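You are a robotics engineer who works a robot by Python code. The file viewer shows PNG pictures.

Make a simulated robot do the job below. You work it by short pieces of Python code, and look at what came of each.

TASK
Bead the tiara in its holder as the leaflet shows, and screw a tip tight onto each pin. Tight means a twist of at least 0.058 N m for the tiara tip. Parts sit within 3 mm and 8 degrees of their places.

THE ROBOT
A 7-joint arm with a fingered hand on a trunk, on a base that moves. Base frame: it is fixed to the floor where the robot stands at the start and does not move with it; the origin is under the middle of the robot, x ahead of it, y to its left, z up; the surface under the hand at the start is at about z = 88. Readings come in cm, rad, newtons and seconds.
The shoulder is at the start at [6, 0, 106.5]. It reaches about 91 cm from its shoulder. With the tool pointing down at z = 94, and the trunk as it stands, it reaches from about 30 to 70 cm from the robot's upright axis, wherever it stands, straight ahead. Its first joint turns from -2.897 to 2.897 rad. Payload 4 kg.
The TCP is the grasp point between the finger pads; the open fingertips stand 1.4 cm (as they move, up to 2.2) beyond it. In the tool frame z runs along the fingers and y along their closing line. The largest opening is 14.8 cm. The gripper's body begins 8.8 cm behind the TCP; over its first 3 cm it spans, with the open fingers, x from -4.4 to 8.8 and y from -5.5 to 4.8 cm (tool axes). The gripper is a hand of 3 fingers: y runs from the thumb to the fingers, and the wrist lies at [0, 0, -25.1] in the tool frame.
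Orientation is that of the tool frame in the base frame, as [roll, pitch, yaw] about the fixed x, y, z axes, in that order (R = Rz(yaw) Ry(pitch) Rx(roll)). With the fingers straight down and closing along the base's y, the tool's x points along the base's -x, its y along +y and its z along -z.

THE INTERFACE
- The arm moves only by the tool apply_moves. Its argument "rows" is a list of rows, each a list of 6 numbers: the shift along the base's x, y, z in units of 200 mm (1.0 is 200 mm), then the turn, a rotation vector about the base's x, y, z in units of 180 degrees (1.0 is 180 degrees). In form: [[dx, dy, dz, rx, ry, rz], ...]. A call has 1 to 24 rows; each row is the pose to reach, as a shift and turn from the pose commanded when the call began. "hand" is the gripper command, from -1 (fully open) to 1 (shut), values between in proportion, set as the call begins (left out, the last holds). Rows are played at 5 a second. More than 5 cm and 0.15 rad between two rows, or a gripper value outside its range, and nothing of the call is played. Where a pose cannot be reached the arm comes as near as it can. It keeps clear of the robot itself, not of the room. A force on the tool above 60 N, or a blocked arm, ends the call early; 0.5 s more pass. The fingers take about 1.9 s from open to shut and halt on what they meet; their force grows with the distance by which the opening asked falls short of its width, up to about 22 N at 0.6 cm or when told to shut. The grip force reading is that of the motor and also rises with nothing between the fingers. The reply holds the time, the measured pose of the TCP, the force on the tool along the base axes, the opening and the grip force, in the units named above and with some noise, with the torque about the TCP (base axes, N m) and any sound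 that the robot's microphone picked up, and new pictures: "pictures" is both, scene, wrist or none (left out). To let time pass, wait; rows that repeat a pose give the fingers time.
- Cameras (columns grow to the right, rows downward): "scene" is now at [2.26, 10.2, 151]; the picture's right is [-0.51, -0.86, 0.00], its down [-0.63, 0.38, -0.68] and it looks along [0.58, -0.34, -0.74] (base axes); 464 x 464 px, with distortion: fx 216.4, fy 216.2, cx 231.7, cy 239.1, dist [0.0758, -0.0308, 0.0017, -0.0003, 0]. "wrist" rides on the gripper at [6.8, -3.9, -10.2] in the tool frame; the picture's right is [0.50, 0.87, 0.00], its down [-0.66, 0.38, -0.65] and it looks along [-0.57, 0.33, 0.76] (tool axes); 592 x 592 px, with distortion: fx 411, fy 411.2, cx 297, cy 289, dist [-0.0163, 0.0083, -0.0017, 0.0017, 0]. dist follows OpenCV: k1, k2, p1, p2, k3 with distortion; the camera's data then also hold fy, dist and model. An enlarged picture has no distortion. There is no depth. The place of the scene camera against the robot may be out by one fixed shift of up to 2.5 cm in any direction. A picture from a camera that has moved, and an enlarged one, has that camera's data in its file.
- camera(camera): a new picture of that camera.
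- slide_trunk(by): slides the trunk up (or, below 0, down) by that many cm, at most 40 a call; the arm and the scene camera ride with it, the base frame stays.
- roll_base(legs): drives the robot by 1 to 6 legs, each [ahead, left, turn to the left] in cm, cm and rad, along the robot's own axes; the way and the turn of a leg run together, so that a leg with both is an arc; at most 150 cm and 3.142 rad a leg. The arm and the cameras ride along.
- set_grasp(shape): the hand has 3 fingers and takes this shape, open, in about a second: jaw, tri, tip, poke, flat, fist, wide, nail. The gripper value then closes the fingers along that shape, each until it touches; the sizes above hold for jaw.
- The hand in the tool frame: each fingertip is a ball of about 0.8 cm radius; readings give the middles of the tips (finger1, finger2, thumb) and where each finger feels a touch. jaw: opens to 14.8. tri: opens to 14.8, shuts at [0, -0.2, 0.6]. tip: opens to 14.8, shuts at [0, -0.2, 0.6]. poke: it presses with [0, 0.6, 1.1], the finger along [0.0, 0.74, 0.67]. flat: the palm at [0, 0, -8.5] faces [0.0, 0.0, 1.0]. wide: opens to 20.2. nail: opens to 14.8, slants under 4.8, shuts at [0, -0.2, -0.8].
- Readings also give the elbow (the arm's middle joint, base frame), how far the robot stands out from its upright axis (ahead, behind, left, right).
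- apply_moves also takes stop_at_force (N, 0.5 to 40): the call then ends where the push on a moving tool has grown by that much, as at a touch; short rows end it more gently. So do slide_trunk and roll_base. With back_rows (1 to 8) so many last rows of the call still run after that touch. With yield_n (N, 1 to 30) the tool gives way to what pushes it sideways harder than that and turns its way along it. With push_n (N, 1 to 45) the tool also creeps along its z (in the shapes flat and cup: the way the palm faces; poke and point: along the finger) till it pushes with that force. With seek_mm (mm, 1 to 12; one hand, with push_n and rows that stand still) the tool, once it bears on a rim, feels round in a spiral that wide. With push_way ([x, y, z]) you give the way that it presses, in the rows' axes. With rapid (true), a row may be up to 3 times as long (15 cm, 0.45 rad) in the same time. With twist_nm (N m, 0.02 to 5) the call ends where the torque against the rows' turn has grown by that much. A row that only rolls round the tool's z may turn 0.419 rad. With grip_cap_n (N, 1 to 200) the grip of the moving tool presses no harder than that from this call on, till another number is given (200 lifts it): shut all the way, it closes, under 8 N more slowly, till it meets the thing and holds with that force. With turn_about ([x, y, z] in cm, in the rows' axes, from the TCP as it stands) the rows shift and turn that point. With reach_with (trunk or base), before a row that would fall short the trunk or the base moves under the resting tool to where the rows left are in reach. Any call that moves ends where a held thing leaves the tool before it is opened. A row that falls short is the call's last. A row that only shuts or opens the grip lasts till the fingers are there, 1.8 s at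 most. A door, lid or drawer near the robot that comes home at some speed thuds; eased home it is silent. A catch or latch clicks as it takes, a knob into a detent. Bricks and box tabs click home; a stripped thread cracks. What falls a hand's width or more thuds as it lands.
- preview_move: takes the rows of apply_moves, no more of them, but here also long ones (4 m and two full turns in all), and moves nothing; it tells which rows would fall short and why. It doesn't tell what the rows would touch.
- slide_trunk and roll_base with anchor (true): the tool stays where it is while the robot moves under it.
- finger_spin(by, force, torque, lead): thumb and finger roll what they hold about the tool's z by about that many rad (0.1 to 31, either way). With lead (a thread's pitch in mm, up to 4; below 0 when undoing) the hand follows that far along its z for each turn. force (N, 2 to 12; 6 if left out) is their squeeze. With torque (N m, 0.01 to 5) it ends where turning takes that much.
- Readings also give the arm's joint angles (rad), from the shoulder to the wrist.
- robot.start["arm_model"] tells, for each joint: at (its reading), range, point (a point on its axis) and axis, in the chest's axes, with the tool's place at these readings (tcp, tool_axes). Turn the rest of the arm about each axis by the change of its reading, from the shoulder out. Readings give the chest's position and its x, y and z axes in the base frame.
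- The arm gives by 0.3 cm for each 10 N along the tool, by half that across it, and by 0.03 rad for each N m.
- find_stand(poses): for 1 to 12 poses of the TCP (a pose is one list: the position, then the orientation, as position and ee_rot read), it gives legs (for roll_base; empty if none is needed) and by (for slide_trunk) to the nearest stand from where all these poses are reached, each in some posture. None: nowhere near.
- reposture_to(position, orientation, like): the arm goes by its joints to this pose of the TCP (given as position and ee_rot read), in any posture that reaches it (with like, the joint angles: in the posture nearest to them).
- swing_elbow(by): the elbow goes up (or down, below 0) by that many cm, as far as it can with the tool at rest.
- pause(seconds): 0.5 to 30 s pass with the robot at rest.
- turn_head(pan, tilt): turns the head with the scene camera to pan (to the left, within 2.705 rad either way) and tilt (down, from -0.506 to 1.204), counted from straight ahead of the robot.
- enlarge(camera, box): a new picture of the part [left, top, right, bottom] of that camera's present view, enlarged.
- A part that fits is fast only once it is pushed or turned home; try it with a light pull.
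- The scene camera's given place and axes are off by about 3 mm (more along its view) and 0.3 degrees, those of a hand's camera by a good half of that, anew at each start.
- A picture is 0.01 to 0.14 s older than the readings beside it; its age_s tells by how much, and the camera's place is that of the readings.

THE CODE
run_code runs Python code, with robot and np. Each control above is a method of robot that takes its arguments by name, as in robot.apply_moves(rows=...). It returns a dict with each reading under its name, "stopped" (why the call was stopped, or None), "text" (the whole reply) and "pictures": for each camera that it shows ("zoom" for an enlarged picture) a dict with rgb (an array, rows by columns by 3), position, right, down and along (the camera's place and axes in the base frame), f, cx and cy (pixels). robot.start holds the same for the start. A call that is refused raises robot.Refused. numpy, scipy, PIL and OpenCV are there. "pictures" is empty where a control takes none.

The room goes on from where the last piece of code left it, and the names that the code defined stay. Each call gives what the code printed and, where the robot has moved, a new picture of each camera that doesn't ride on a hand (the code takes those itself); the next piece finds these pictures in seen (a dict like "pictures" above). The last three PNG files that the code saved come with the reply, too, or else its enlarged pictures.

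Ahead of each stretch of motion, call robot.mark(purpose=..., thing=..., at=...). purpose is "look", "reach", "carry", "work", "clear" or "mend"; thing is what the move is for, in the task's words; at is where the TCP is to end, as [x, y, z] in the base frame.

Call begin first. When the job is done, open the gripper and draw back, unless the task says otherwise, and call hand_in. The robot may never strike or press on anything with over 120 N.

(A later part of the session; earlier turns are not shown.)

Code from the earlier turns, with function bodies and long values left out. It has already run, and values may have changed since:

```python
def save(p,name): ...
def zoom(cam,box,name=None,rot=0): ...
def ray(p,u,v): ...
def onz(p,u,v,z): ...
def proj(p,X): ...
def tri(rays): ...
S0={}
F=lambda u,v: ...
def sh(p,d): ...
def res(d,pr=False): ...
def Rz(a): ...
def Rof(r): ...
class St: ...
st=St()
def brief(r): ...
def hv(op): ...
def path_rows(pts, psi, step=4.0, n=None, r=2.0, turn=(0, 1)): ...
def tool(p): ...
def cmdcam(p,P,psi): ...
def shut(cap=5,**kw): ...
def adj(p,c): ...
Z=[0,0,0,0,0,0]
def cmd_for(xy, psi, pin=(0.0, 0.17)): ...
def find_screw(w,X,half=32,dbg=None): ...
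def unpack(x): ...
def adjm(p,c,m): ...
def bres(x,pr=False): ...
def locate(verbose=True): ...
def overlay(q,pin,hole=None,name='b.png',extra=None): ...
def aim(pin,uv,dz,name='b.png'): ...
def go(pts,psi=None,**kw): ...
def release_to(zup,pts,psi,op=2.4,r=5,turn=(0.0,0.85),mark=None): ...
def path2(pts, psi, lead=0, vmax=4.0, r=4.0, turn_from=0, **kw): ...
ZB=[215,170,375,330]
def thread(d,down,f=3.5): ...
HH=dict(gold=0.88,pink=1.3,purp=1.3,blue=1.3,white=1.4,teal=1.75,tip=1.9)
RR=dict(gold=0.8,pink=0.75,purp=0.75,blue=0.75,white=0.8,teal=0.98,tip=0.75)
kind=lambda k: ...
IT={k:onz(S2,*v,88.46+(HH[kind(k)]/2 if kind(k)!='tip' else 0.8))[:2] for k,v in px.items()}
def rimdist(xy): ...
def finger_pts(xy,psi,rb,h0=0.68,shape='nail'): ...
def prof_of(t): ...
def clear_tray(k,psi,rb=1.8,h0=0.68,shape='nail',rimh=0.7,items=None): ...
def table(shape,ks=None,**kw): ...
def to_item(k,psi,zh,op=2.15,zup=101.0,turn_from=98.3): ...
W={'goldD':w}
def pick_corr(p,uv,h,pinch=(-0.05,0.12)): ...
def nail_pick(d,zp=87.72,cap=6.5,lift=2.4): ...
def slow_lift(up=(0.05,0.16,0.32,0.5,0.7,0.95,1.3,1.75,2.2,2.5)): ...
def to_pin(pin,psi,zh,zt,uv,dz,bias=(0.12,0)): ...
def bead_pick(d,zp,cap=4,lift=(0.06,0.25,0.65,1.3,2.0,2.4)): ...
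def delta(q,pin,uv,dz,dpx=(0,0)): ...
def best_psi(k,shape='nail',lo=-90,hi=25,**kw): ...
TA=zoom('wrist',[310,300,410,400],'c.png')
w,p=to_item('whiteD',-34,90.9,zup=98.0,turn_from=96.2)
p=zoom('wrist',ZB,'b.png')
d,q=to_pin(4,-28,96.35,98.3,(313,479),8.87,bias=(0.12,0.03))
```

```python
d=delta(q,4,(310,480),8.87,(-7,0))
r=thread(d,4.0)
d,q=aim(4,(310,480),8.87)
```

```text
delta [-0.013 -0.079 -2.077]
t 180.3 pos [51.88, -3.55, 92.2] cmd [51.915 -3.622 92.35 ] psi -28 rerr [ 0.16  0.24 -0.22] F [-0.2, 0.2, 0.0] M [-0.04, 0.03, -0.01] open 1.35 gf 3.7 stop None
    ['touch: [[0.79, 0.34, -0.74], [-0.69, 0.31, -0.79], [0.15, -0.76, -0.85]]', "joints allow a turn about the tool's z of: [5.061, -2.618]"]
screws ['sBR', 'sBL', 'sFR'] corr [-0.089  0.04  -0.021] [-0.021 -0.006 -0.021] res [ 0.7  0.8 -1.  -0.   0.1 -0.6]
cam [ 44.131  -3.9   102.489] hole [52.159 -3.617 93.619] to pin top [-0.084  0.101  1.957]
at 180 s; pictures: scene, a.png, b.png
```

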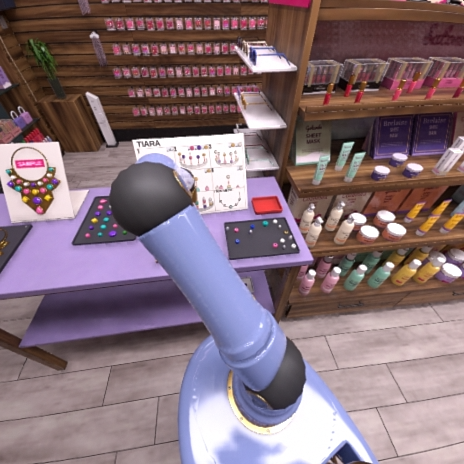

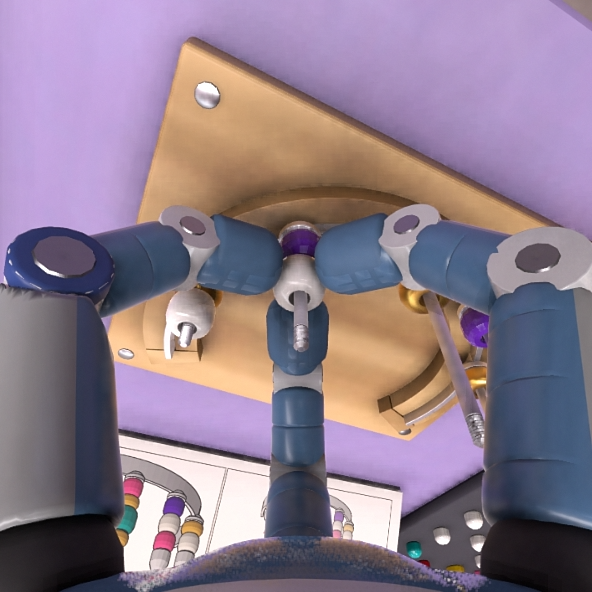

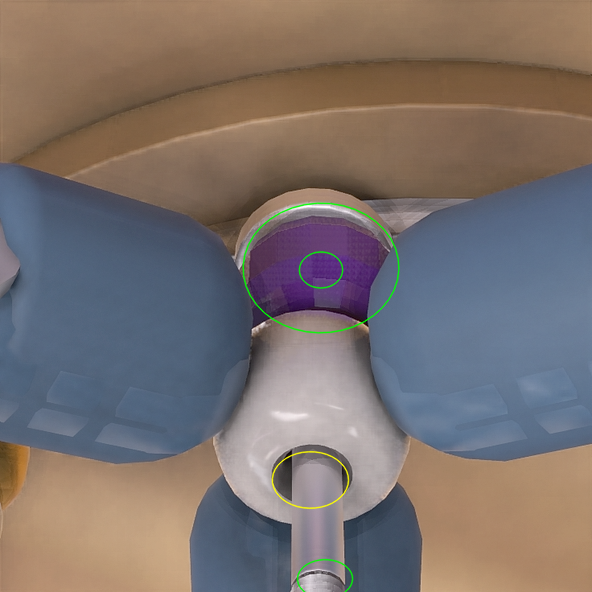

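```python
print('tipA apex',tri([ray(TA,322,388),ray(W['whiteD'],268.5,441)]), tri([ray(TA,322,388),ray(S0['w_tray'],*F(318,110))]))
print('tipB apex',tri([ray(W['whiteA'],355.5,151),ray(W['goldD'],375,416)]),tri([ray(W['whiteA'],355.5,151),ray(S0['w_tray'],*F(486,365))]))
for h in (90.3,90.5,90.7): print(h,onz(TA,322,388,h))
print('base near edge',onz(TA,303,152,88.46),'cyl top near',[onz(TA,312,231,z) for z in (89.3,89.5,89.7)])
w=W['goldC']; ref=onz(w,295,246,89.34)[:2]
for n,uv,z in [('tipE',(126,170),90.5),('whiteE',(35,207),89.88),('pinkC',(241,164),89.76),('goldA',(185,340),89.34),('tipC',(251,387),90.5),('teal',(381,391),90.2)]: print(n,onz(w,*uv,z)[:2]-ref+[41.64,-31.2],IT[n])
w=W['purpB']; ref=onz(w,327,157,89.34)[:2]
for n,uv,z in [('tipD',(83,188),90.5),('whiteC',(193,119),89.88),('pinkC',(307,22),89.76),('tipC',(221,324),90.5),('whiteB',(264,370),89.88),('teal',(362,356),90.2)]: print(n,onz(w,*uv,z)[:2]-ref+[41.64,-31.2],IT[n])
```

```text
tipA apex (array([ 55.009, -19.3  ,  90.238]), [np.float64(0.07754871878419832), np.float64(0.07754871878419876)]) (array([ 54.989, -19.257,  90.083]), [np.float64(0.0447854890500411), np.float64(0.04478548905003243)])
tipB apex (array([ 48.658, -26.21 ,  90.4  ]), [np.float64(0.010492966830615106), np.float64(0.010492966830610522)]) (array([ 48.709, -26.085,  90.062]), [np.float64(0.028912426096164952), np.float64(0.028912426096165452)])
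90.3 [ 54.874 -19.453  90.3  ]
90.5 [ 54.715 -19.653  90.5  ]
90.7 [ 54.557 -19.853  90.7  ]
base near edge [ 54.489 -19.708  88.46 ] cyl top near [array([ 54.474, -19.78 ,  89.3  ]), array([ 54.336, -19.958,  89.5  ]), array([ 54.197, -20.135,  89.7  ])]
tipE [ 36.042 -31.978] [ 35.755 -31.936]
whiteE [ 34.594 -35.395] [ 34.5   -35.432]
pinkC [ 38.355 -29.997] [ 38.262 -29.876]
goldA [ 41.577 -37.861] [ 41.527 -37.95 ]
tipC [ 44.73  -37.177] [ 44.888 -37.401]
teal [ 49.342 -33.774] [ 49.455 -33.712]
tipD [ 38.466 -37.36 ] [ 38.355 -37.44 ]
whiteC [ 38.683 -33.698] [ 38.7   -33.708]
pinkC [ 38.344 -30.019] [ 38.262 -29.876]
tipC [ 44.79  -37.322] [ 44.888 -37.401]
whiteB [ 48.46  -37.911] [ 48.53  -37.989]
teal [ 49.401 -33.743] [ 49.455 -33.712]
at 180 s; pictures: none, as the robot has not moved
```

```python
HH['tip']=1.8
def prof_of(t):
    h,R=HH[t],RR[t]
    if t=='tip': return np.array([[R,0],[R,.3],[R,.6],[R,.87],[.62,1.15],[.5,1.35],[.3,1.58],[.08,1.8]])
    s=np.linspace(-1,1,9); return np.c_[R*(1-0.3*s*s),h/2*(1+s)].tolist()+[[0.3,h],[0,h]]
IT.update(tipE=np.array([35.9,-32.0]),whiteE=np.array([34.57,-35.4]),pinkC=np.array([38.33,-29.98]),goldA=np.array([41.57,-37.9]),tipD=np.array([38.45,-37.42]),whiteC=np.array([38.7,-33.72]),tipC=np.array([44.87,-37.38]),whiteB=np.array([48.52,-37.98]))
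for s in (-96,-92,-90,-88,-84,-34,-30,-26): print(s,clear_tray('whiteC',s,h0=0.76,rimh=0.8))
w,p=to_item('whiteC',-89,91.0,zup=101.5,turn_from=98.3)
W['whiteC']=w
```

```text
-96 (np.float64(-0.053977342270633), 'tipE')
-92 (np.float64(0.12338956023445413), 'tipE')
-90 (np.float64(0.1670984151636571), 'goldA')
-88 (np.float64(0.13460562127052578), 'whiteE')
-84 (np.float64(-0.09662991977460045), 'whiteE')
-34 (np.float64(-0.08186518045624469), 'pinkC')
-30 (np.float64(0.07293778261887107), 'tipE')
-26 (np.float64(-0.10239476073348397), 'tipE')
t 185.2 pos [38.65, -33.65, 90.95] cmd [ 38.7  -33.72  91.  ] psi -89 rerr [-0.06  0.15 -0.3 ] F [-0.6, 0.1, -0.7] M [0.04, -0.01, -0.01] open 2.13 gf 0.0 stop None
    ["joints allow a turn about the tool's z of: [4.712, -2.967]"]
at 185 s; pictures: scene, a.png, b.png
```

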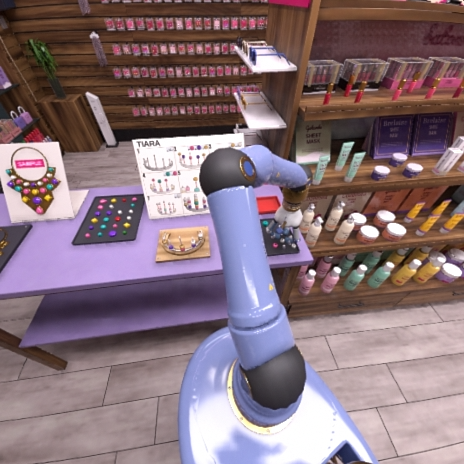

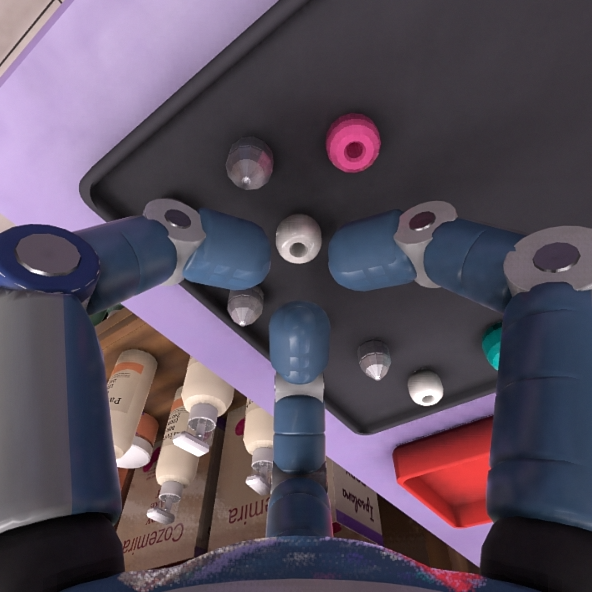

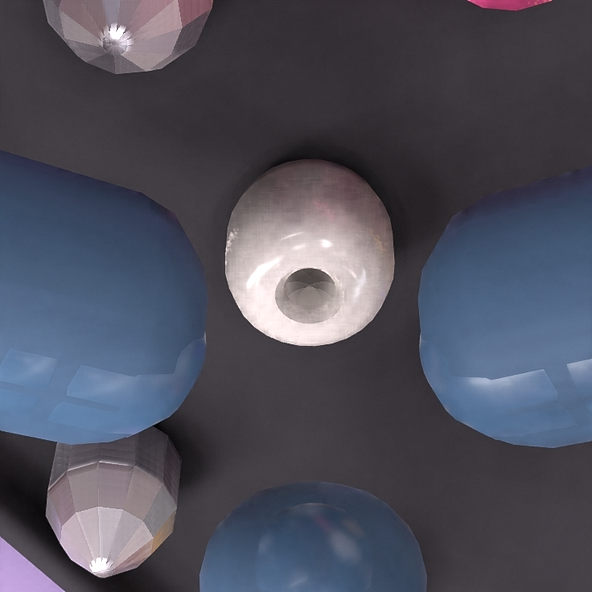

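```python
d=pick_corr(p,(309,296),1.42,pinch=(-0.06,0.1))
def careful_pick(d,zp,cap=4,lift=(0.06,0.25,0.65,1.3,2.0,2.5),f=2.5,tol=0.2):
    a=st.P+[d[0],d[1],-0.5]
    r=go([a,[a[0],a[1],zp]],n=5,r=0.2,stop_at_force=f); print(r['fingertips'])
    if st.P[2]>zp+tol: print('stopped high'); save(robot.camera(camera='wrist')['pictures']['wrist'],'a.png'); return r
    r=robot.apply_moves(rows=[Z]*4,hand=1.0,grip_cap_n=cap); brief(r); print(r['fingertips'])
    save(robot.camera(camera='wrist')['pictures']['wrist'],'a.png')
    if r['grasp_force']<0.6*cap or r['opening']<1.0: print('weak grip'); return r
    return slow_lift(lift)
r=careful_pick(d,88.42)
p=zoom('wrist',ZB,'b.png')
```

```text
bead in tool [-0.124  0.158  1.12 ] shift [ 0.059 -0.063  0.   ] base [ 38.756 -33.976  89.88 ]
t 186.7 pos [38.79, -33.7, 88.34] cmd [ 38.759 -33.783  88.42 ] psi -89 rerr [-0.06  0.15 -0.3 ] F [-0.3, -0.8, 0.6] M [-0.03, 0.0, -0.01] open 2.13 gf 0.1 stop None
    ['touch: [-, [-3.85, 2.32, -0.76], -]', "joints allow a turn about the tool's z of: [4.712, -2.967]"]
[[1.58, 0.88, -0.74], [-1.54, 0.87, -0.79], [-0.02, -1.91, -0.81]]
t 188.0 pos [38.8, -33.7, 88.31] cmd [ 38.759 -33.783  88.42 ] psi -89 rerr [-0.06  0.15 -0.3 ] F [0.4, 0.1, -0.2] M [0.02, -0.02, 0.01] open 1.24 gf 4.4 stop None
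    ['mean force: [-0.15, -0.04, 0.39]', 'touch: [[0.7, 0.45, -0.77], [-0.76, 0.29, -0.75], [-0.08, -0.86, -0.77]]', "joints allow a turn about the tool's z of: [4.712, -2.967]"]
[[1.22, 0.74, -0.76], [-1.2, 0.77, -0.79], [0.0, -1.36, -0.81]]
t 189.6 pos [38.73, -33.73, 90.92] cmd [ 38.759 -33.783  90.92 ] psi -89 rerr [-0.06  0.15 -0.3 ] F [0.2, 0.0, 0.0] M [-0.02, 0.01, 0.03] open 1.24 gf 3.9 stop None
    ['touch: [[0.67, 0.33, -0.76], [-0.65, 0.35, -0.78], [-0.12, -0.8, -0.83]]', "joints allow a turn about the tool's z of: [4.712, -2.967]"]
[[1.22, 0.74, -0.76], [-1.2, 0.77, -0.79], [0.0, -1.36, -0.81]]
at 190 s; pictures: scene, a.png, b.png
```

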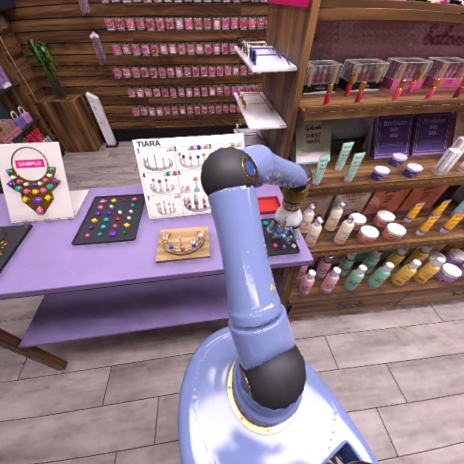

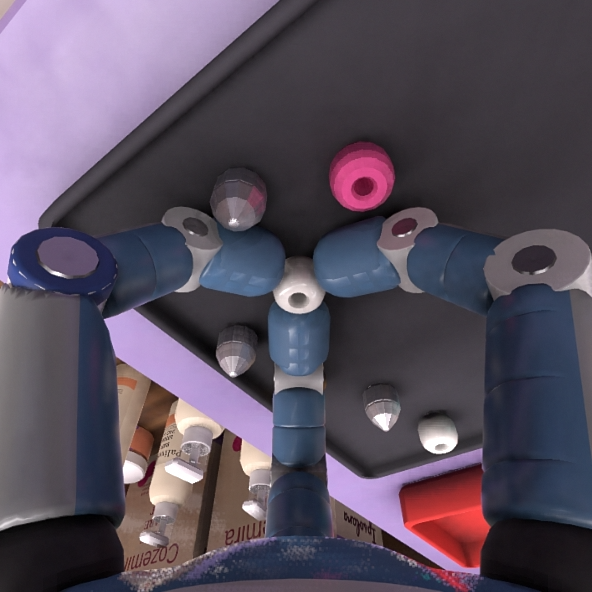

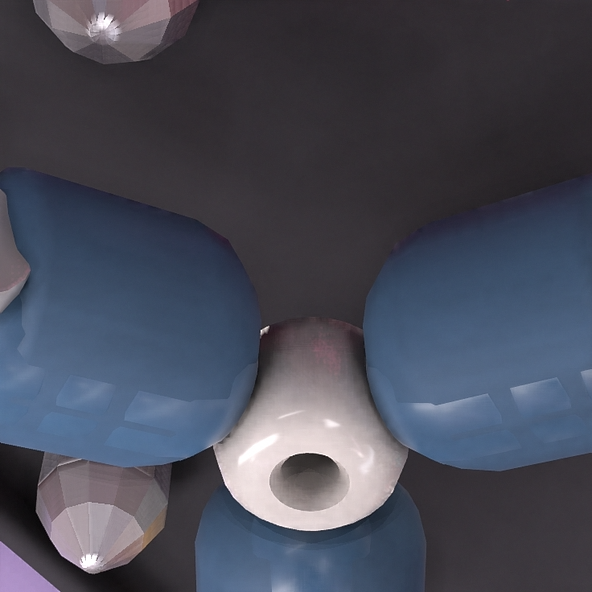

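```python
del IT['whiteC']
robot.mark(purpose='carry',thing='white bead',at=[55.2,3.6,92.3])
d,q=to_pin(2,-87,96.35,100.7,(309,482),8.85,bias=(0.14,-0.2))
```

```text
t 194.0 pos [55.1, 3.76, 96.2] cmd [55.125  3.619 96.35 ] psi -87 rerr [-0.06  0.15 -0.52] F [0.7, -0.9, 0.9] M [0.05, -0.02, 0.02] open 1.2 gf 3.2 stop None
    ['touch: [[0.64, 0.4, -0.85], [-0.64, 0.42, -0.78], [-0.07, -0.81, -0.81]]', "joints allow a turn about the tool's z of: [3.84, -2.967]"]
screws ['sBR', 'sFL'] corr [-0.003  0.079 -0.074] [0.011 0.002 0.038] res [ 0.4  0.  -0.2 -0.1]
cam [ 50.927  10.319 106.476] hole [55.26   3.502 97.626] to pin top [-0.035  0.116 -2.05 ]
at 194 s; pictures: scene, a.png, b.png
```

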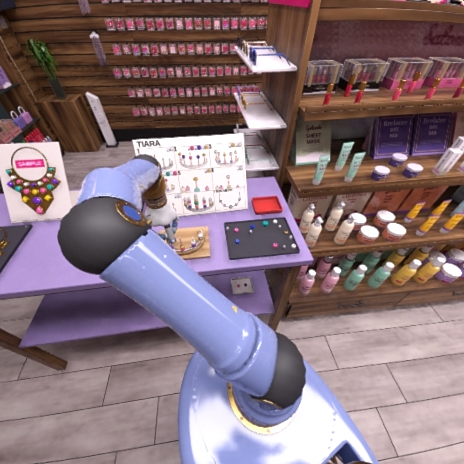

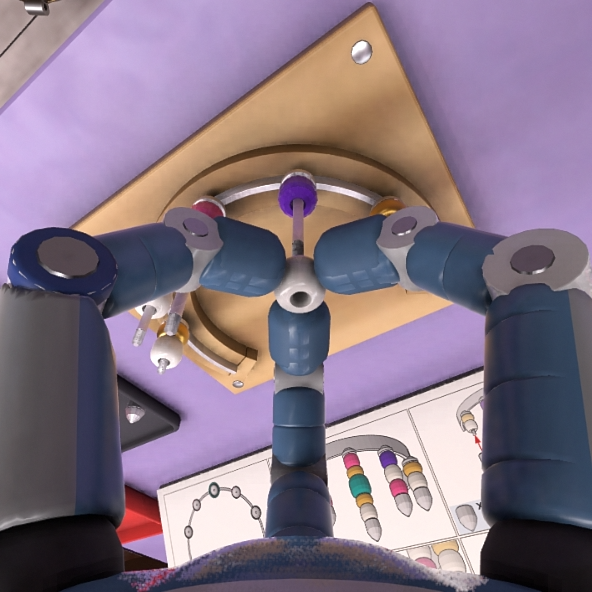

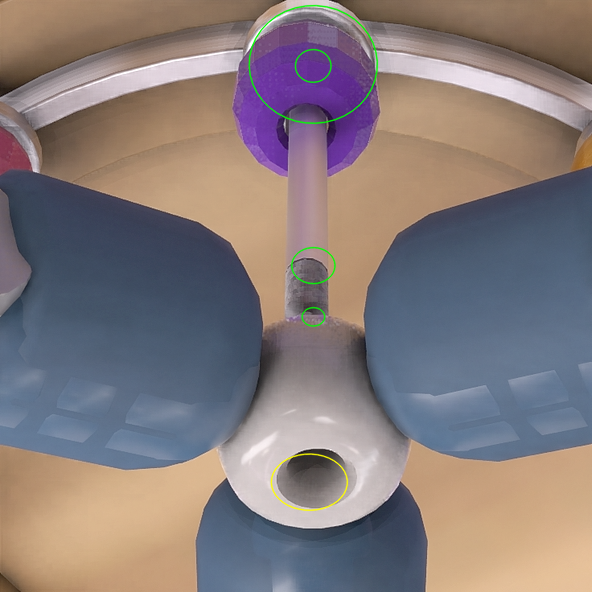

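```python
d=delta(q,2,(315,479),8.85,(-6,1))
r=thread(d,4.0)
d,q=aim(2,(315,479),8.85)
```

```text
delta [-0.097  0.023 -2.05 ]
t 196.3 pos [55.01, 3.82, 92.32] cmd [55.028  3.642 92.35 ] psi -87 rerr [-0.06  0.15 -0.52] F [1.4, -1.2, 0.0] M [0.02, 0.01, 0.01] open 1.19 gf 3.5 stop None
    ['touch: [[0.6, 0.41, -0.83], [-0.72, 0.4, -0.77], [-0.11, -0.82, -0.83]]', "joints allow a turn about the tool's z of: [3.84, -3.84]"]
screws ['sFL'] corr [-0.078  0.269 -0.056] [0.021 0.007 0.005] res [ 0.  -0.1]
cam [ 50.852  10.419 102.404] hole [55.209  3.654 93.554] to pin top [ 0.015 -0.037  2.022]
at 196 s; pictures: scene, a.png, b.png
```

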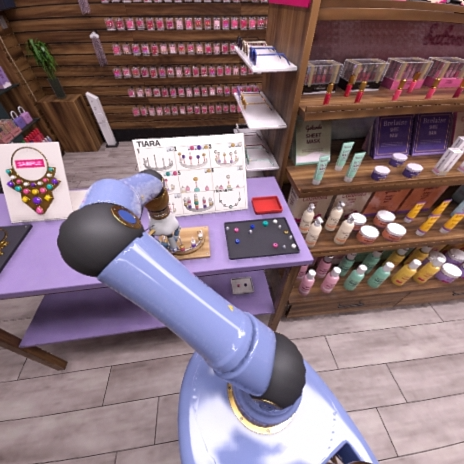

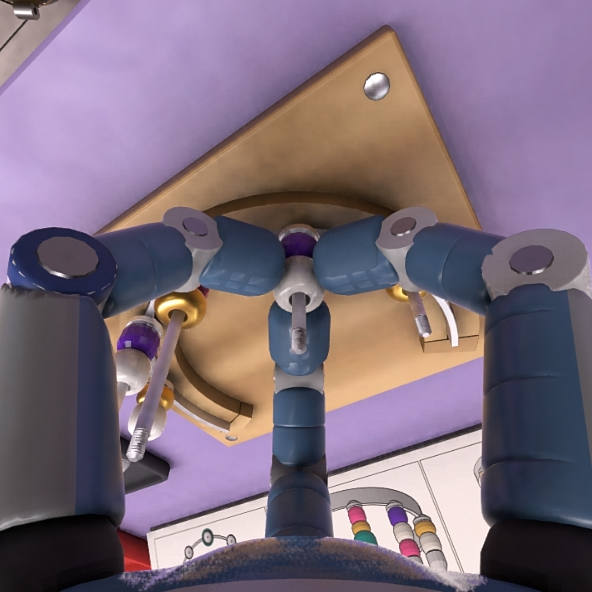

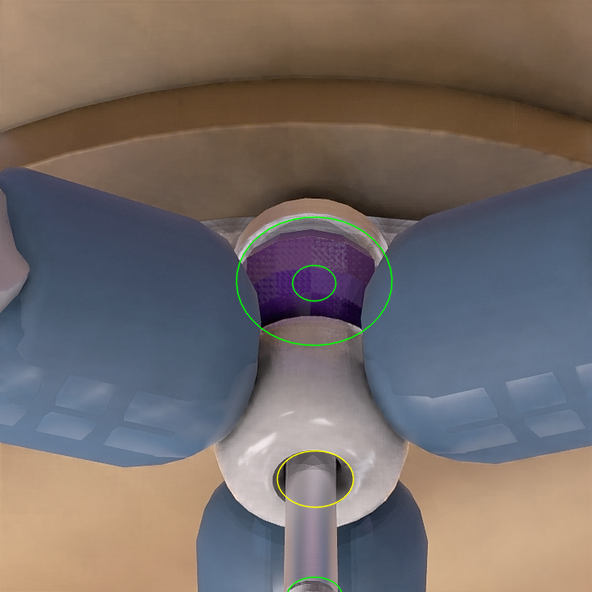

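```python
for s in (-4,0,2,4,8): print(s,[clear_tray('whiteB',s,h0=h,rimh=0.8,rb=rb) for h,rb in ((0.76,1.7),(1.0,1.7),(0.85,1.42))])
w,p=to_item('whiteB',1,91.0,op=1.95,zup=102,turn_from=98.5)
W['whiteB']=w
```

```text
-4 [(np.float64(-0.3701123064429936), 'rim'), (np.float64(-0.1621540865595439), 'rim'), (np.float64(-0.20789777289823985), 'rim')]
0 [(np.float64(-0.29871552046418803), 'rim'), (np.float64(-0.09186083864689032), 'rim'), (np.float64(-0.13278243901615194), 'rim')]
2 [(np.float64(-0.25220108661948204), 'rim'), (np.float64(-0.05966752450933965), 'tipC'), (np.float64(-0.09493352736736693), 'rim')]
4 [(np.float64(-0.2854924663507823), 'tipC'), (np.float64(-0.16108556702496468), 'tipC'), (np.float64(-0.18679519035673697), 'tipC')]
8 [(np.float64(-0.48247349180553567), 'tipC'), (np.float64(-0.3444670252700849), 'tipC'), (np.float64(-0.37385177117901214), 'tipC')]
t 201.8 pos [48.58, -37.98, 91.02] cmd [ 48.52 -37.98  91.  ] psi 1 rerr [ 0.14  0.29 -0.45] F [0.2, -0.1, 1.0] M [-0.02, -0.02, 0.01] open 1.91 gf 0.0 stop None
    ["joints allow a turn about the tool's z of: [5.934, -1.047]"]
at 202 s; pictures: scene, a.png, b.png
```

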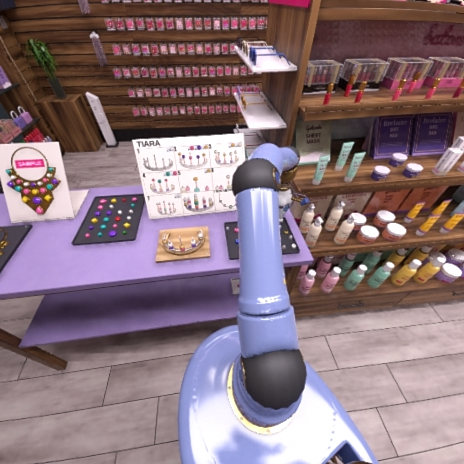

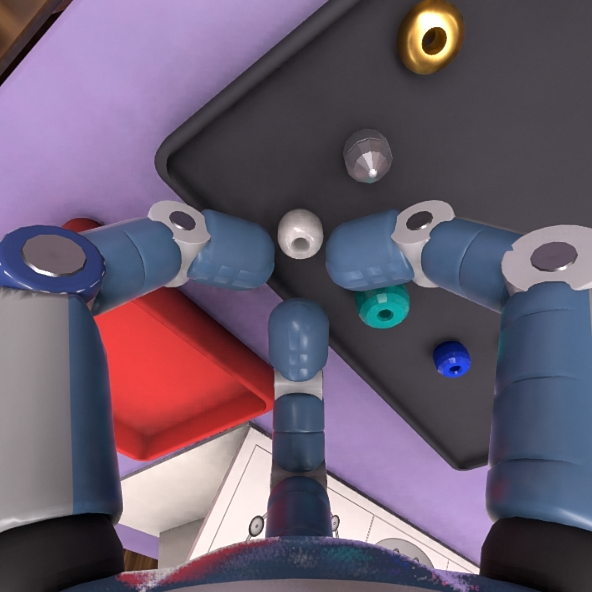

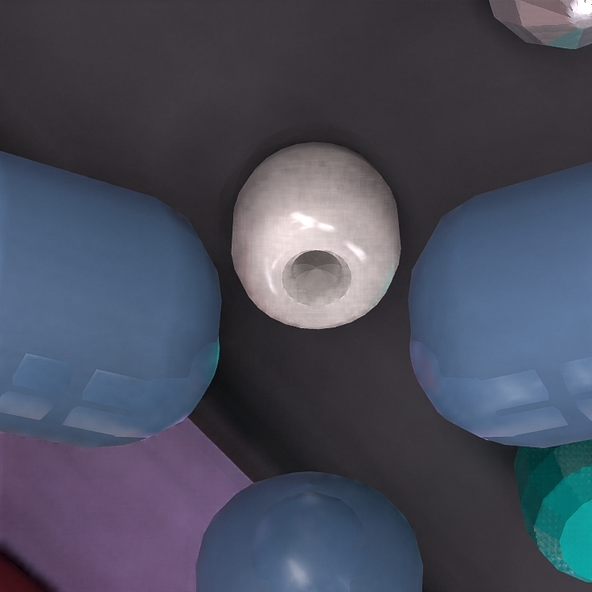

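```python
d=pick_corr(p,(316,277),1.42,pinch=(-0.06,0.1))
ref=onz(p,316,277,89.88)[:2]
tc=onz(w,373,173,90.26)[:2]-ref; print('tipC',tc,np.linalg.norm(tc),np.degrees(np.arctan2(tc[1],tc[0])))
n=np.array([0.917,-0.399])
print('rim foot',(onz(p,215,365,88.46)[:2]-ref)@n,'outer top',(onz(p,220,447,89.1)[:2]-ref)@n,'red',(onz(w,215,333,89.8)[:2]-ref)@n,(onz(w,215,333,88)[:2]-ref)@n)
IT['goldA']=onz(w,434,41,89.34)[:2]-ref+IT['whiteB']; IT['tipC']=IT['whiteB']+tc; print(IT['goldA'])
for s in (-4,-2,0,2,4): print(s,clear_tray('whiteB',s,h0=0.9,rimh=0.0,rb=1.7))
```

```text
bead in tool [0.047 0.132 1.19 ] shift [-0.107  0.03   0.   ] base [ 48.523 -37.942  89.88 ]
tipC [-3.404  0.388] 3.4256903649882884 173.50461346859893
rim foot 2.096120969206774 outer top 2.410719908210002 red 5.372514669943628 6.911261569882786
[ 41.75  -38.054]
-4 (np.float64(0.17707761673528077), 'tipC')
-2 (np.float64(0.09422846347684155), 'tipC')
0 (np.float64(-0.004130849977022399), 'tipC')
2 (np.float64(-0.1012200729002245), 'tipC')
4 (np.float64(-0.19475275039228945), 'tipC')
at 202 s; pictures: none, as the robot has not moved
```

```python
a=st.P+[d[0],d[1],-0.5]
r=go([a,[a[0],a[1],88.42]],psi=-3,n=5,r=0.2,turn=(0,0.5),stop_at_force=3); print(r['fingertips'],st.P)
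save(robot.camera(camera='wrist')['pictures']['wrist'],'a.png'); p=zoom('wrist',ZB,'b.png')
```

```text
t 203.7 pos [48.4, -37.89, 88.79] cmd [ 48.4  -37.89  88.79] psi -3 rerr [ 0.27  0.16 -0.07] F [-0.9, 0.3, 1.0] M [0.03, -0.04, 0.01] open 1.95 gf 0.1 stop stopped in row 5: the force on the tool changed by as much as was asked; the commanded pose now lies on the row's line, as far along as the tool got
    ['touch: [-, [-2.73, 1.29, -0.29], -]', "joints allow a turn about the tool's z of: [5.76, -1.222]", "stopped in row 5: the force on the tool changed by as much as was asked; the commanded pose now lies on the row's line, as far along as the tool got"]
[[1.59, 0.88, -0.8], [-1.44, 0.95, -0.78], [-0.16, -1.79, -0.79]] [ 48.413 -37.95   88.79 ]
at 204 s; pictures: scene, a.png, b.png
```

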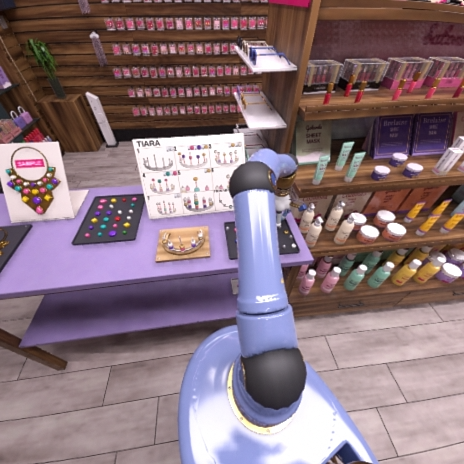

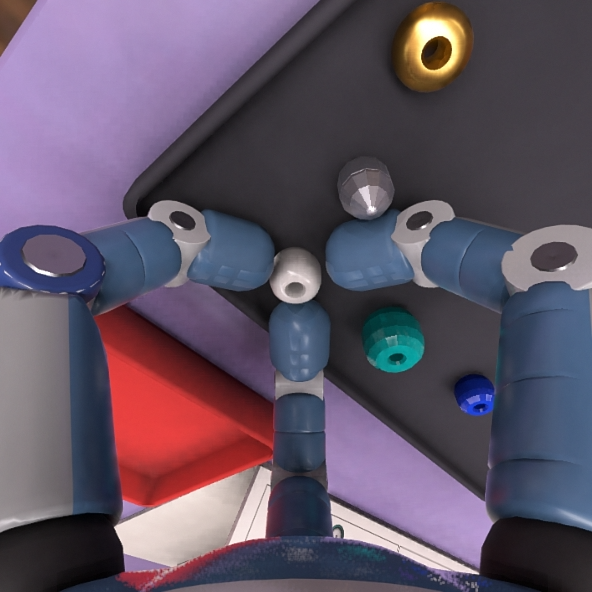

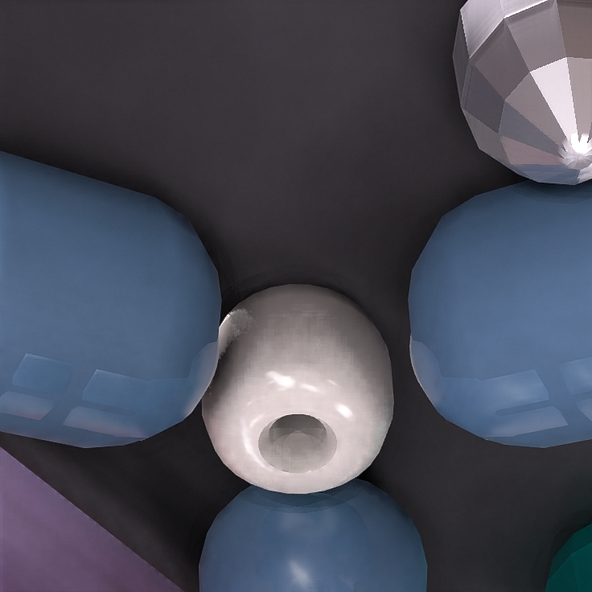

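```python
robot.mark(purpose='work',thing='white bead',at=[47.8,-37.1,88.4])
r=robot.apply_moves(rows=[Z]*2,hand=1.0,grip_cap_n=2.5); brief(r)
r=go(st.P+[-0.62,0.85,0],n=4); print(r['fingertips'])
zoom('wrist',ZB,'c.png')
r=go([st.P[0],st.P[1],88.40],op=1.9,n=3); print(r['fingertips'])
save(robot.camera(camera='wrist')['pictures']['wrist'],'a.png'); p=zoom('wrist',ZB,'b.png')
```

```text
t 204.7 pos [48.42, -37.88, 88.77] cmd [ 48.413 -37.95   88.79 ] psi -3 rerr [ 0.39  0.21 -0.19] F [-0.3, 0.7, 0.6] M [-0.01, -0.01, 0.04] open 1.37 gf 2.4 stop None
    ['mean force: [-0.06, -0.22, 0.4]', 'touch: [[0.73, 0.39, -0.67], [-0.72, 0.4, -0.73], [0.03, -0.76, -0.63]]', "joints allow a turn about the tool's z of: [5.76, -1.222]"]
t 205.9 pos [47.73, -36.91, 88.87] cmd [ 47.793 -37.1    88.79 ] psi -3 rerr [ 0.1   0.22 -0.07] F [0.8, 0.3, 0.2] M [0.03, -0.02, 0.01] open 1.31 gf 2.8 stop None
    ['touch: [[0.76, 0.48, -0.66], [-0.75, 0.41, -0.68], [0.04, -0.75, -0.52]]', "joints allow a turn about the tool's z of: [5.934, -1.222]"]
[[1.33, 0.73, -0.9], [-1.2, 0.75, -0.85], [-0.05, -1.47, -0.81]]
t 206.8 pos [47.74, -37.01, 88.45] cmd [ 47.793 -37.1    88.4  ] psi -3 rerr [ 0.1   0.22 -0.07] F [0.0, 0.0, 2.3] M [-0.04, -0.01, 0.0] open 1.79 gf 0.1 stop None
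    ['touch: [-, [-1.39, 0.83, -0.08], [-0.04, -1.61, -0.08]]', "joints allow a turn about the tool's z of: [5.934, -1.222]"]
[[1.54, 0.84, -0.92], [-1.41, 0.86, -0.91], [0.02, -1.6, -0.89]]
at 207 s; pictures: scene, c.png, a.png, b.png
```

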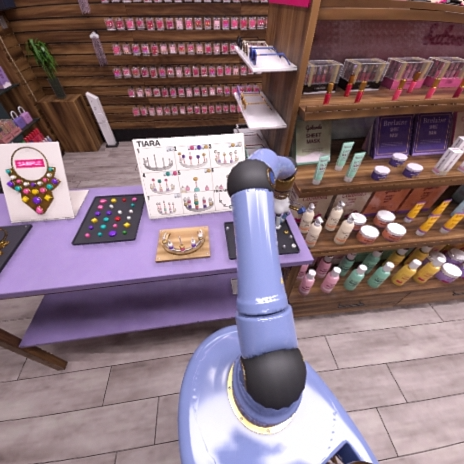

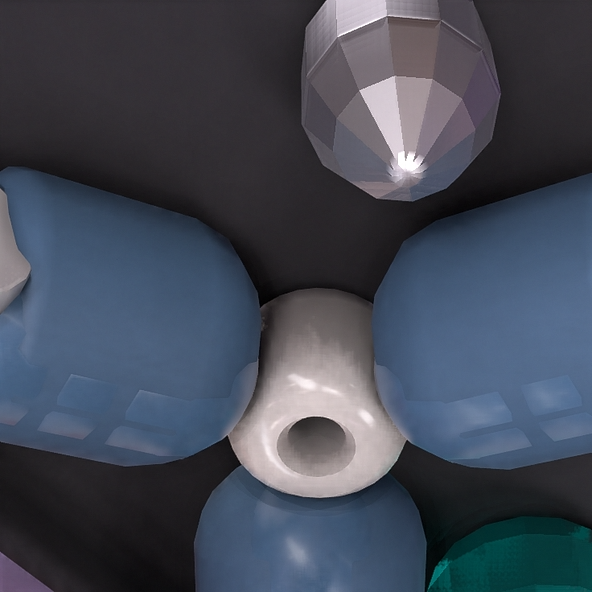

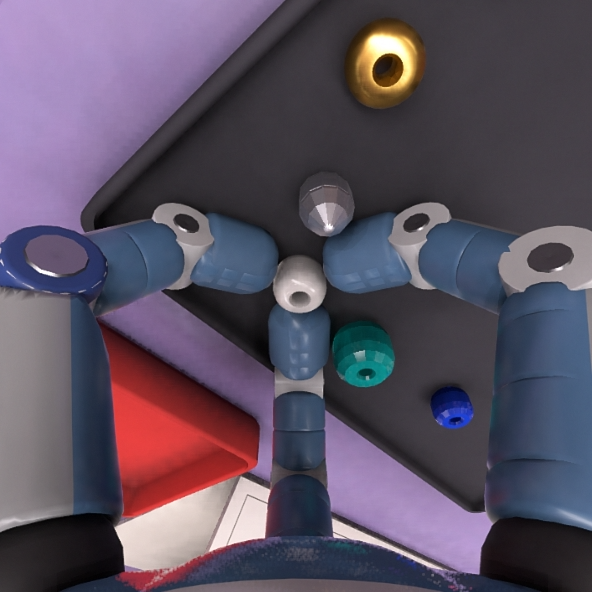

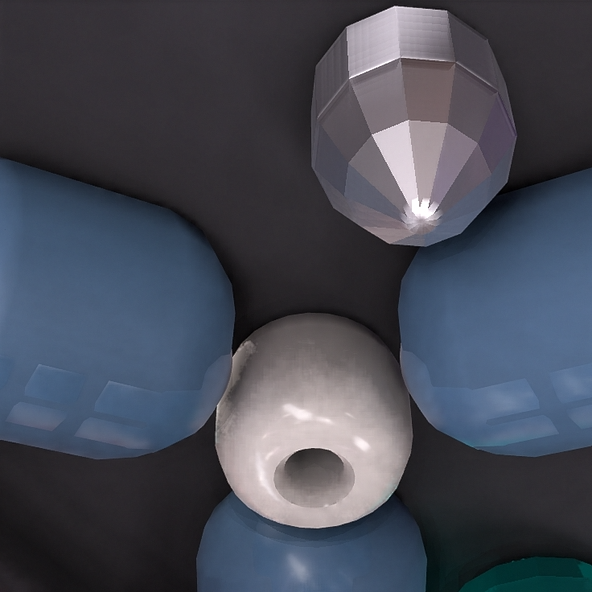

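```python
robot.mark(purpose='carry',thing='white bead',at=[59.2,4.7,91.9])
r=robot.apply_moves(rows=[Z]*3,hand=1.0,grip_cap_n=4); brief(r)
if r['grasp_force']>2.5: r=slow_lift((0.06,0.25,0.65,1.3,2.0,2.5))
p=zoom('wrist',ZB,'b.png')
```

```text
t 207.7 pos [47.73, -37.01, 88.42] cmd [ 47.793 -37.1    88.4  ] psi -3 rerr [ 0.16  0.22 -0.19] F [0.1, -0.9, 0.5] M [-0.03, 0.01, -0.01] open 1.44 gf 4.1 stop None
    ['mean force: [0.09, -0.1, 2.27]', 'touch: [[0.72, 0.42, -0.82], [-0.75, 0.41, -0.94], [0.03, -0.95, -0.76]]', "joints allow a turn about the tool's z of: [5.934, -1.222]"]
t 209.2 pos [47.89, -36.94, 90.74] cmd [ 47.793 -37.1    90.9  ] psi -3 rerr [ 0.16  0.22 -0.19] F [0.0, 0.2, 0.2] M [0.01, -0.02, 0.0] open 1.41 gf 4.1 stop None
    ['touch: [[0.74, 0.37, -0.88], [-0.76, 0.41, -0.9], [0.03, -0.82, -0.89]]', "joints allow a turn about the tool's z of: [5.934, -1.222]"]
[[1.21, 0.71, -0.89], [-1.23, 0.71, -0.95], [-0.01, -1.32, -0.89]]
at 209 s; pictures: scene, b.png
```

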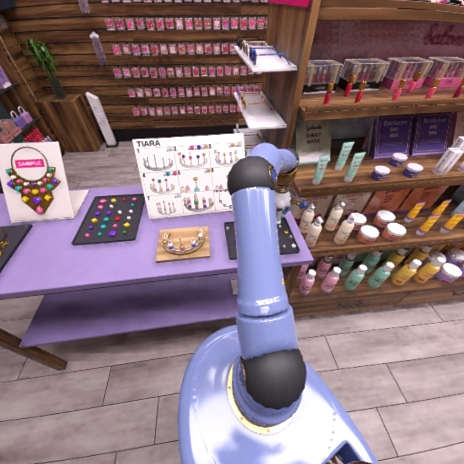

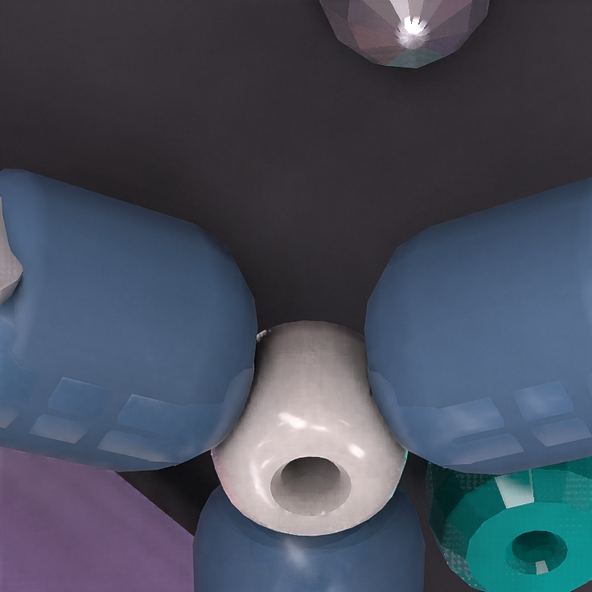

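```python
del IT['whiteB']
d,q=to_pin(1,-8,94.6,100.5,(310,486),8.81,bias=(0.06,-0.05))
```

```text
t 214.1 pos [58.97, 4.7, 94.52] cmd [58.989  4.537 94.6  ] psi -8 rerr [ 0.11  0.16 -0.17] F [0.1, -0.3, -0.6] M [0.0, -0.01, 0.03] open 1.42 gf 4.1 stop None
    ['touch: [[0.76, 0.41, -0.88], [-0.69, 0.34, -0.89], [0.08, -0.78, -0.91]]', "joints allow a turn about the tool's z of: [5.061, -2.269]"]
screws ['sBL', 'sFL'] corr [ 0.031 -0.158  0.063] [-0.017 -0.017  0.004] res [-0.   0.3 -0.1 -0.2]
cam [ 51.671   1.512 104.653] hole [59.158  4.559 95.843] to pin top [ 0.016  0.135 -1.983]
at 214 s; pictures: scene, a.png, b.png
```

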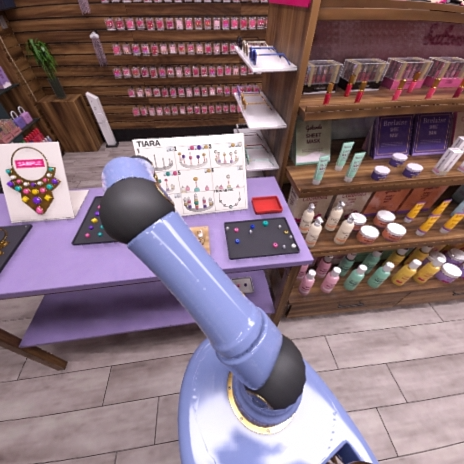

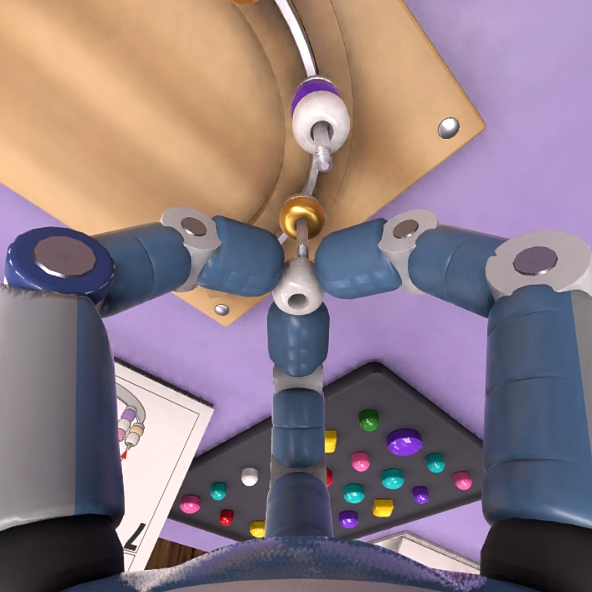

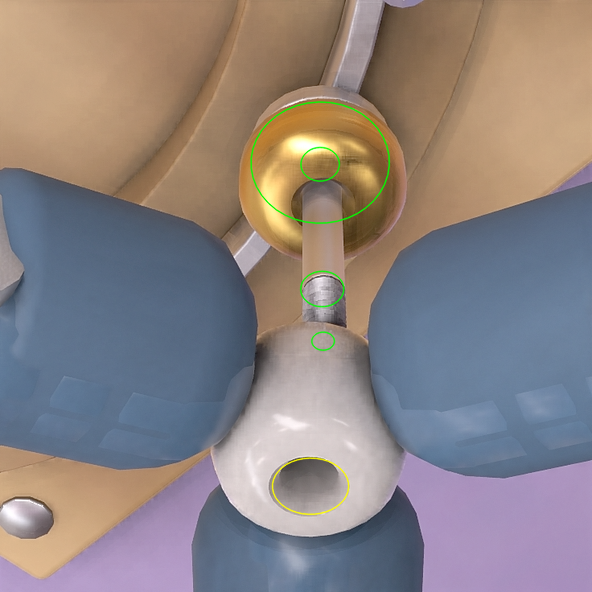

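```python
d=delta(q,1,(308,487),8.81,(1,-3))
r=thread(d,2.6)
d,q=aim(1,(308,487),8.81)
```

```text
delta [-0.032  0.143 -1.983]
t 215.7 pos [58.97, 4.87, 91.84] cmd [58.957  4.68  92.   ] psi -8 rerr [ 0.1   0.04 -0.17] F [0.3, 0.4, -0.1] M [0.01, 0.01, -0.01] open 1.36 gf 3.9 stop None
    ['touch: [[0.73, 0.27, -0.76], [-0.73, 0.28, -0.91], [0.05, -0.85, -0.87]]', "joints allow a turn about the tool's z of: [5.061, -2.269]"]
screws ['sBL', 'sFL'] corr [-0.016 -0.234  0.028] [-0.011  0.012 -0.044] res [-0.4 -0.3  0.2  0.2]
cam [ 51.734   1.626 102.068] hole [59.23   4.673 93.258] to pin top [-0.055  0.021  0.602]
at 216 s; pictures: scene, a.png, b.png
```

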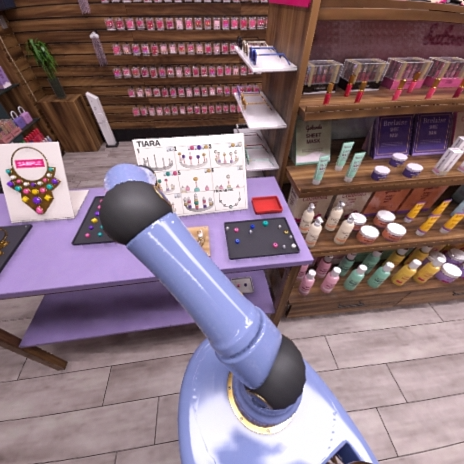

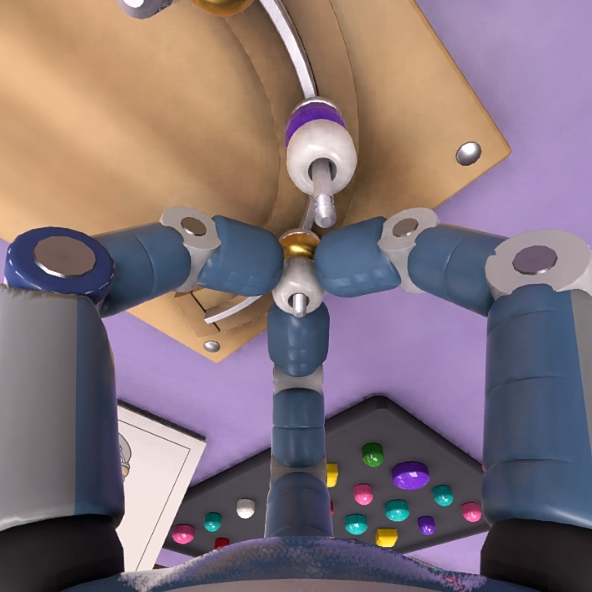

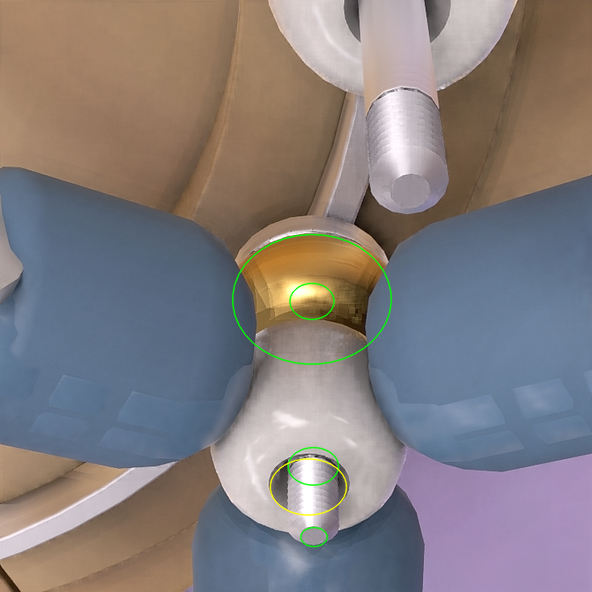

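```python
IT['tipA']=np.array([54.9,-19.25]); IT['pinkA']=np.array([52.5,-21.78])
print(best_psi('pinkA',h0=0.72,rimh=0.8),[ (s,clear_tray('pinkA',s,h0=0.72,rimh=0.8)) for s in (-36,-30,-24)])
w,p=to_item('pinkA',-28,90.9,op=2.1,zup=102,turn_from=98.5)
W['pinkA']=w
```

```text
(np.float64(0.7386323951697881), -24) [(-36, (np.float64(0.5166093810562377), 'rim')), (-30, (np.float64(0.6361276571173228), 'rim')), (-24, (np.float64(0.7386323951697881), 'tipA'))]
t 220.2 pos [52.46, -21.73, 90.75] cmd [ 52.5  -21.78  90.9 ] psi -28 rerr [ 0.11  0.27 -0.4 ] F [0.2, -0.2, -0.1] M [0.02, 0.01, 0.03] open 2.04 gf 0.0 stop None
    ["joints allow a turn about the tool's z of: [5.236, -2.094]"]
at 220 s; pictures: scene, a.png, b.png
```

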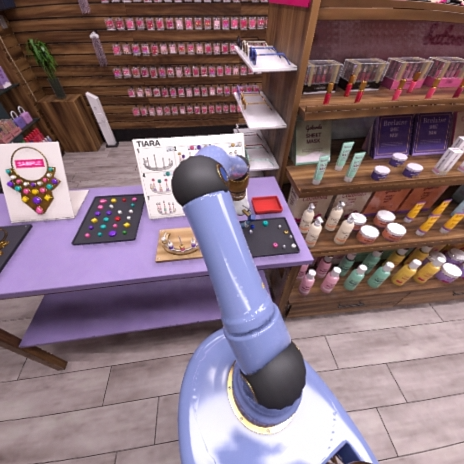

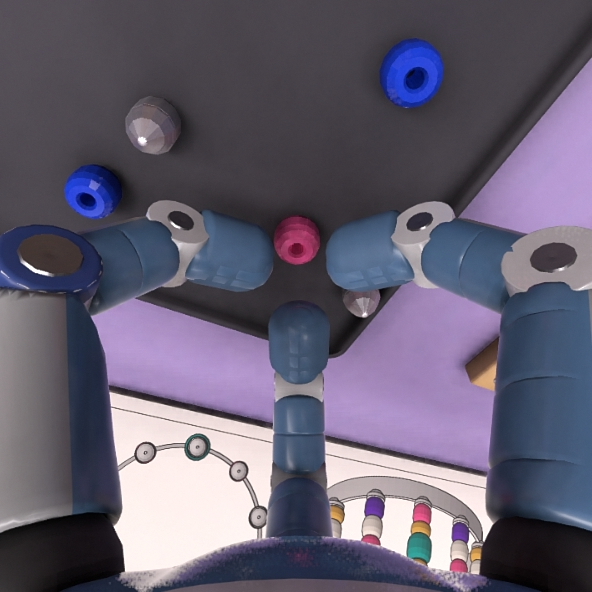

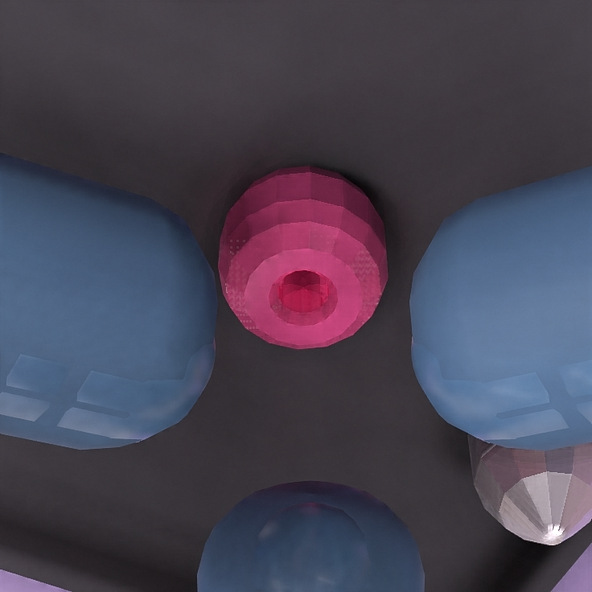

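```python
d=pick_corr(p,(303,298),1.3,pinch=(-0.06,0.1))
r=bead_pick(d,88.3)
p=zoom('wrist',ZB,'b.png')
```

```text
bead in tool [-0.189  0.132  1.15 ] shift [ 0.129 -0.032  0.   ] base [ 52.726 -21.766  89.76 ]
t 221.7 pos [52.55, -21.73, 88.21] cmd [ 52.629 -21.812  88.3  ] psi -28 rerr [ 0.11  0.27 -0.28] F [0.5, -0.3, 1.2] M [-0.01, -0.02, -0.04] open 2.13 gf 0.1 stop None
    ['touch: [[1.48, 0.85, -0.07], [-1.59, 0.89, -0.11], [0.03, -1.78, -0.07]]', "joints allow a turn about the tool's z of: [5.236, -2.094]"]
[[1.5, 0.89, -0.88], [-1.59, 0.85, -0.95], [-0.06, -1.88, -0.95]]
t 222.9 pos [52.54, -21.74, 88.22] cmd [ 52.629 -21.812  88.3  ] psi -28 rerr [ 0.11  0.27 -0.4 ] F [0.1, -1.1, 4.2] M [-0.02, 0.03, 0.01] open 1.35 gf 4.4 stop None
    ['mean force: [0.2, 0.11, 3.32]', 'touch: [[0.76, 0.48, -0.74], [-0.78, 0.44, -0.72], [-0.01, -0.99, -0.71]]', "joints allow a turn about the tool's z of: [5.236, -2.094]"]
[[1.21, 0.7, -0.84], [-1.24, 0.63, -0.9], [0.08, -1.38, -0.91]]
t 224.5 pos [52.55, -21.88, 90.7] cmd [ 52.629 -21.812  90.7  ] psi -28 rerr [ 0.11  0.27 -0.4 ] F [-0.9, 0.1, -0.2] M [-0.02, -0.01, -0.02] open 1.34 gf 4.6 stop None
    ['touch: [[0.74, 0.46, -0.87], [-0.68, 0.25, -0.78], [0.04, -0.86, -0.93]]', "joints allow a turn about the tool's z of: [5.236, -2.094]"]
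[[1.22, 0.69, -0.84], [-1.22, 0.72, -0.79], [0.08, -1.38, -0.91]]
at 225 s; pictures: scene, a.png, b.png
```

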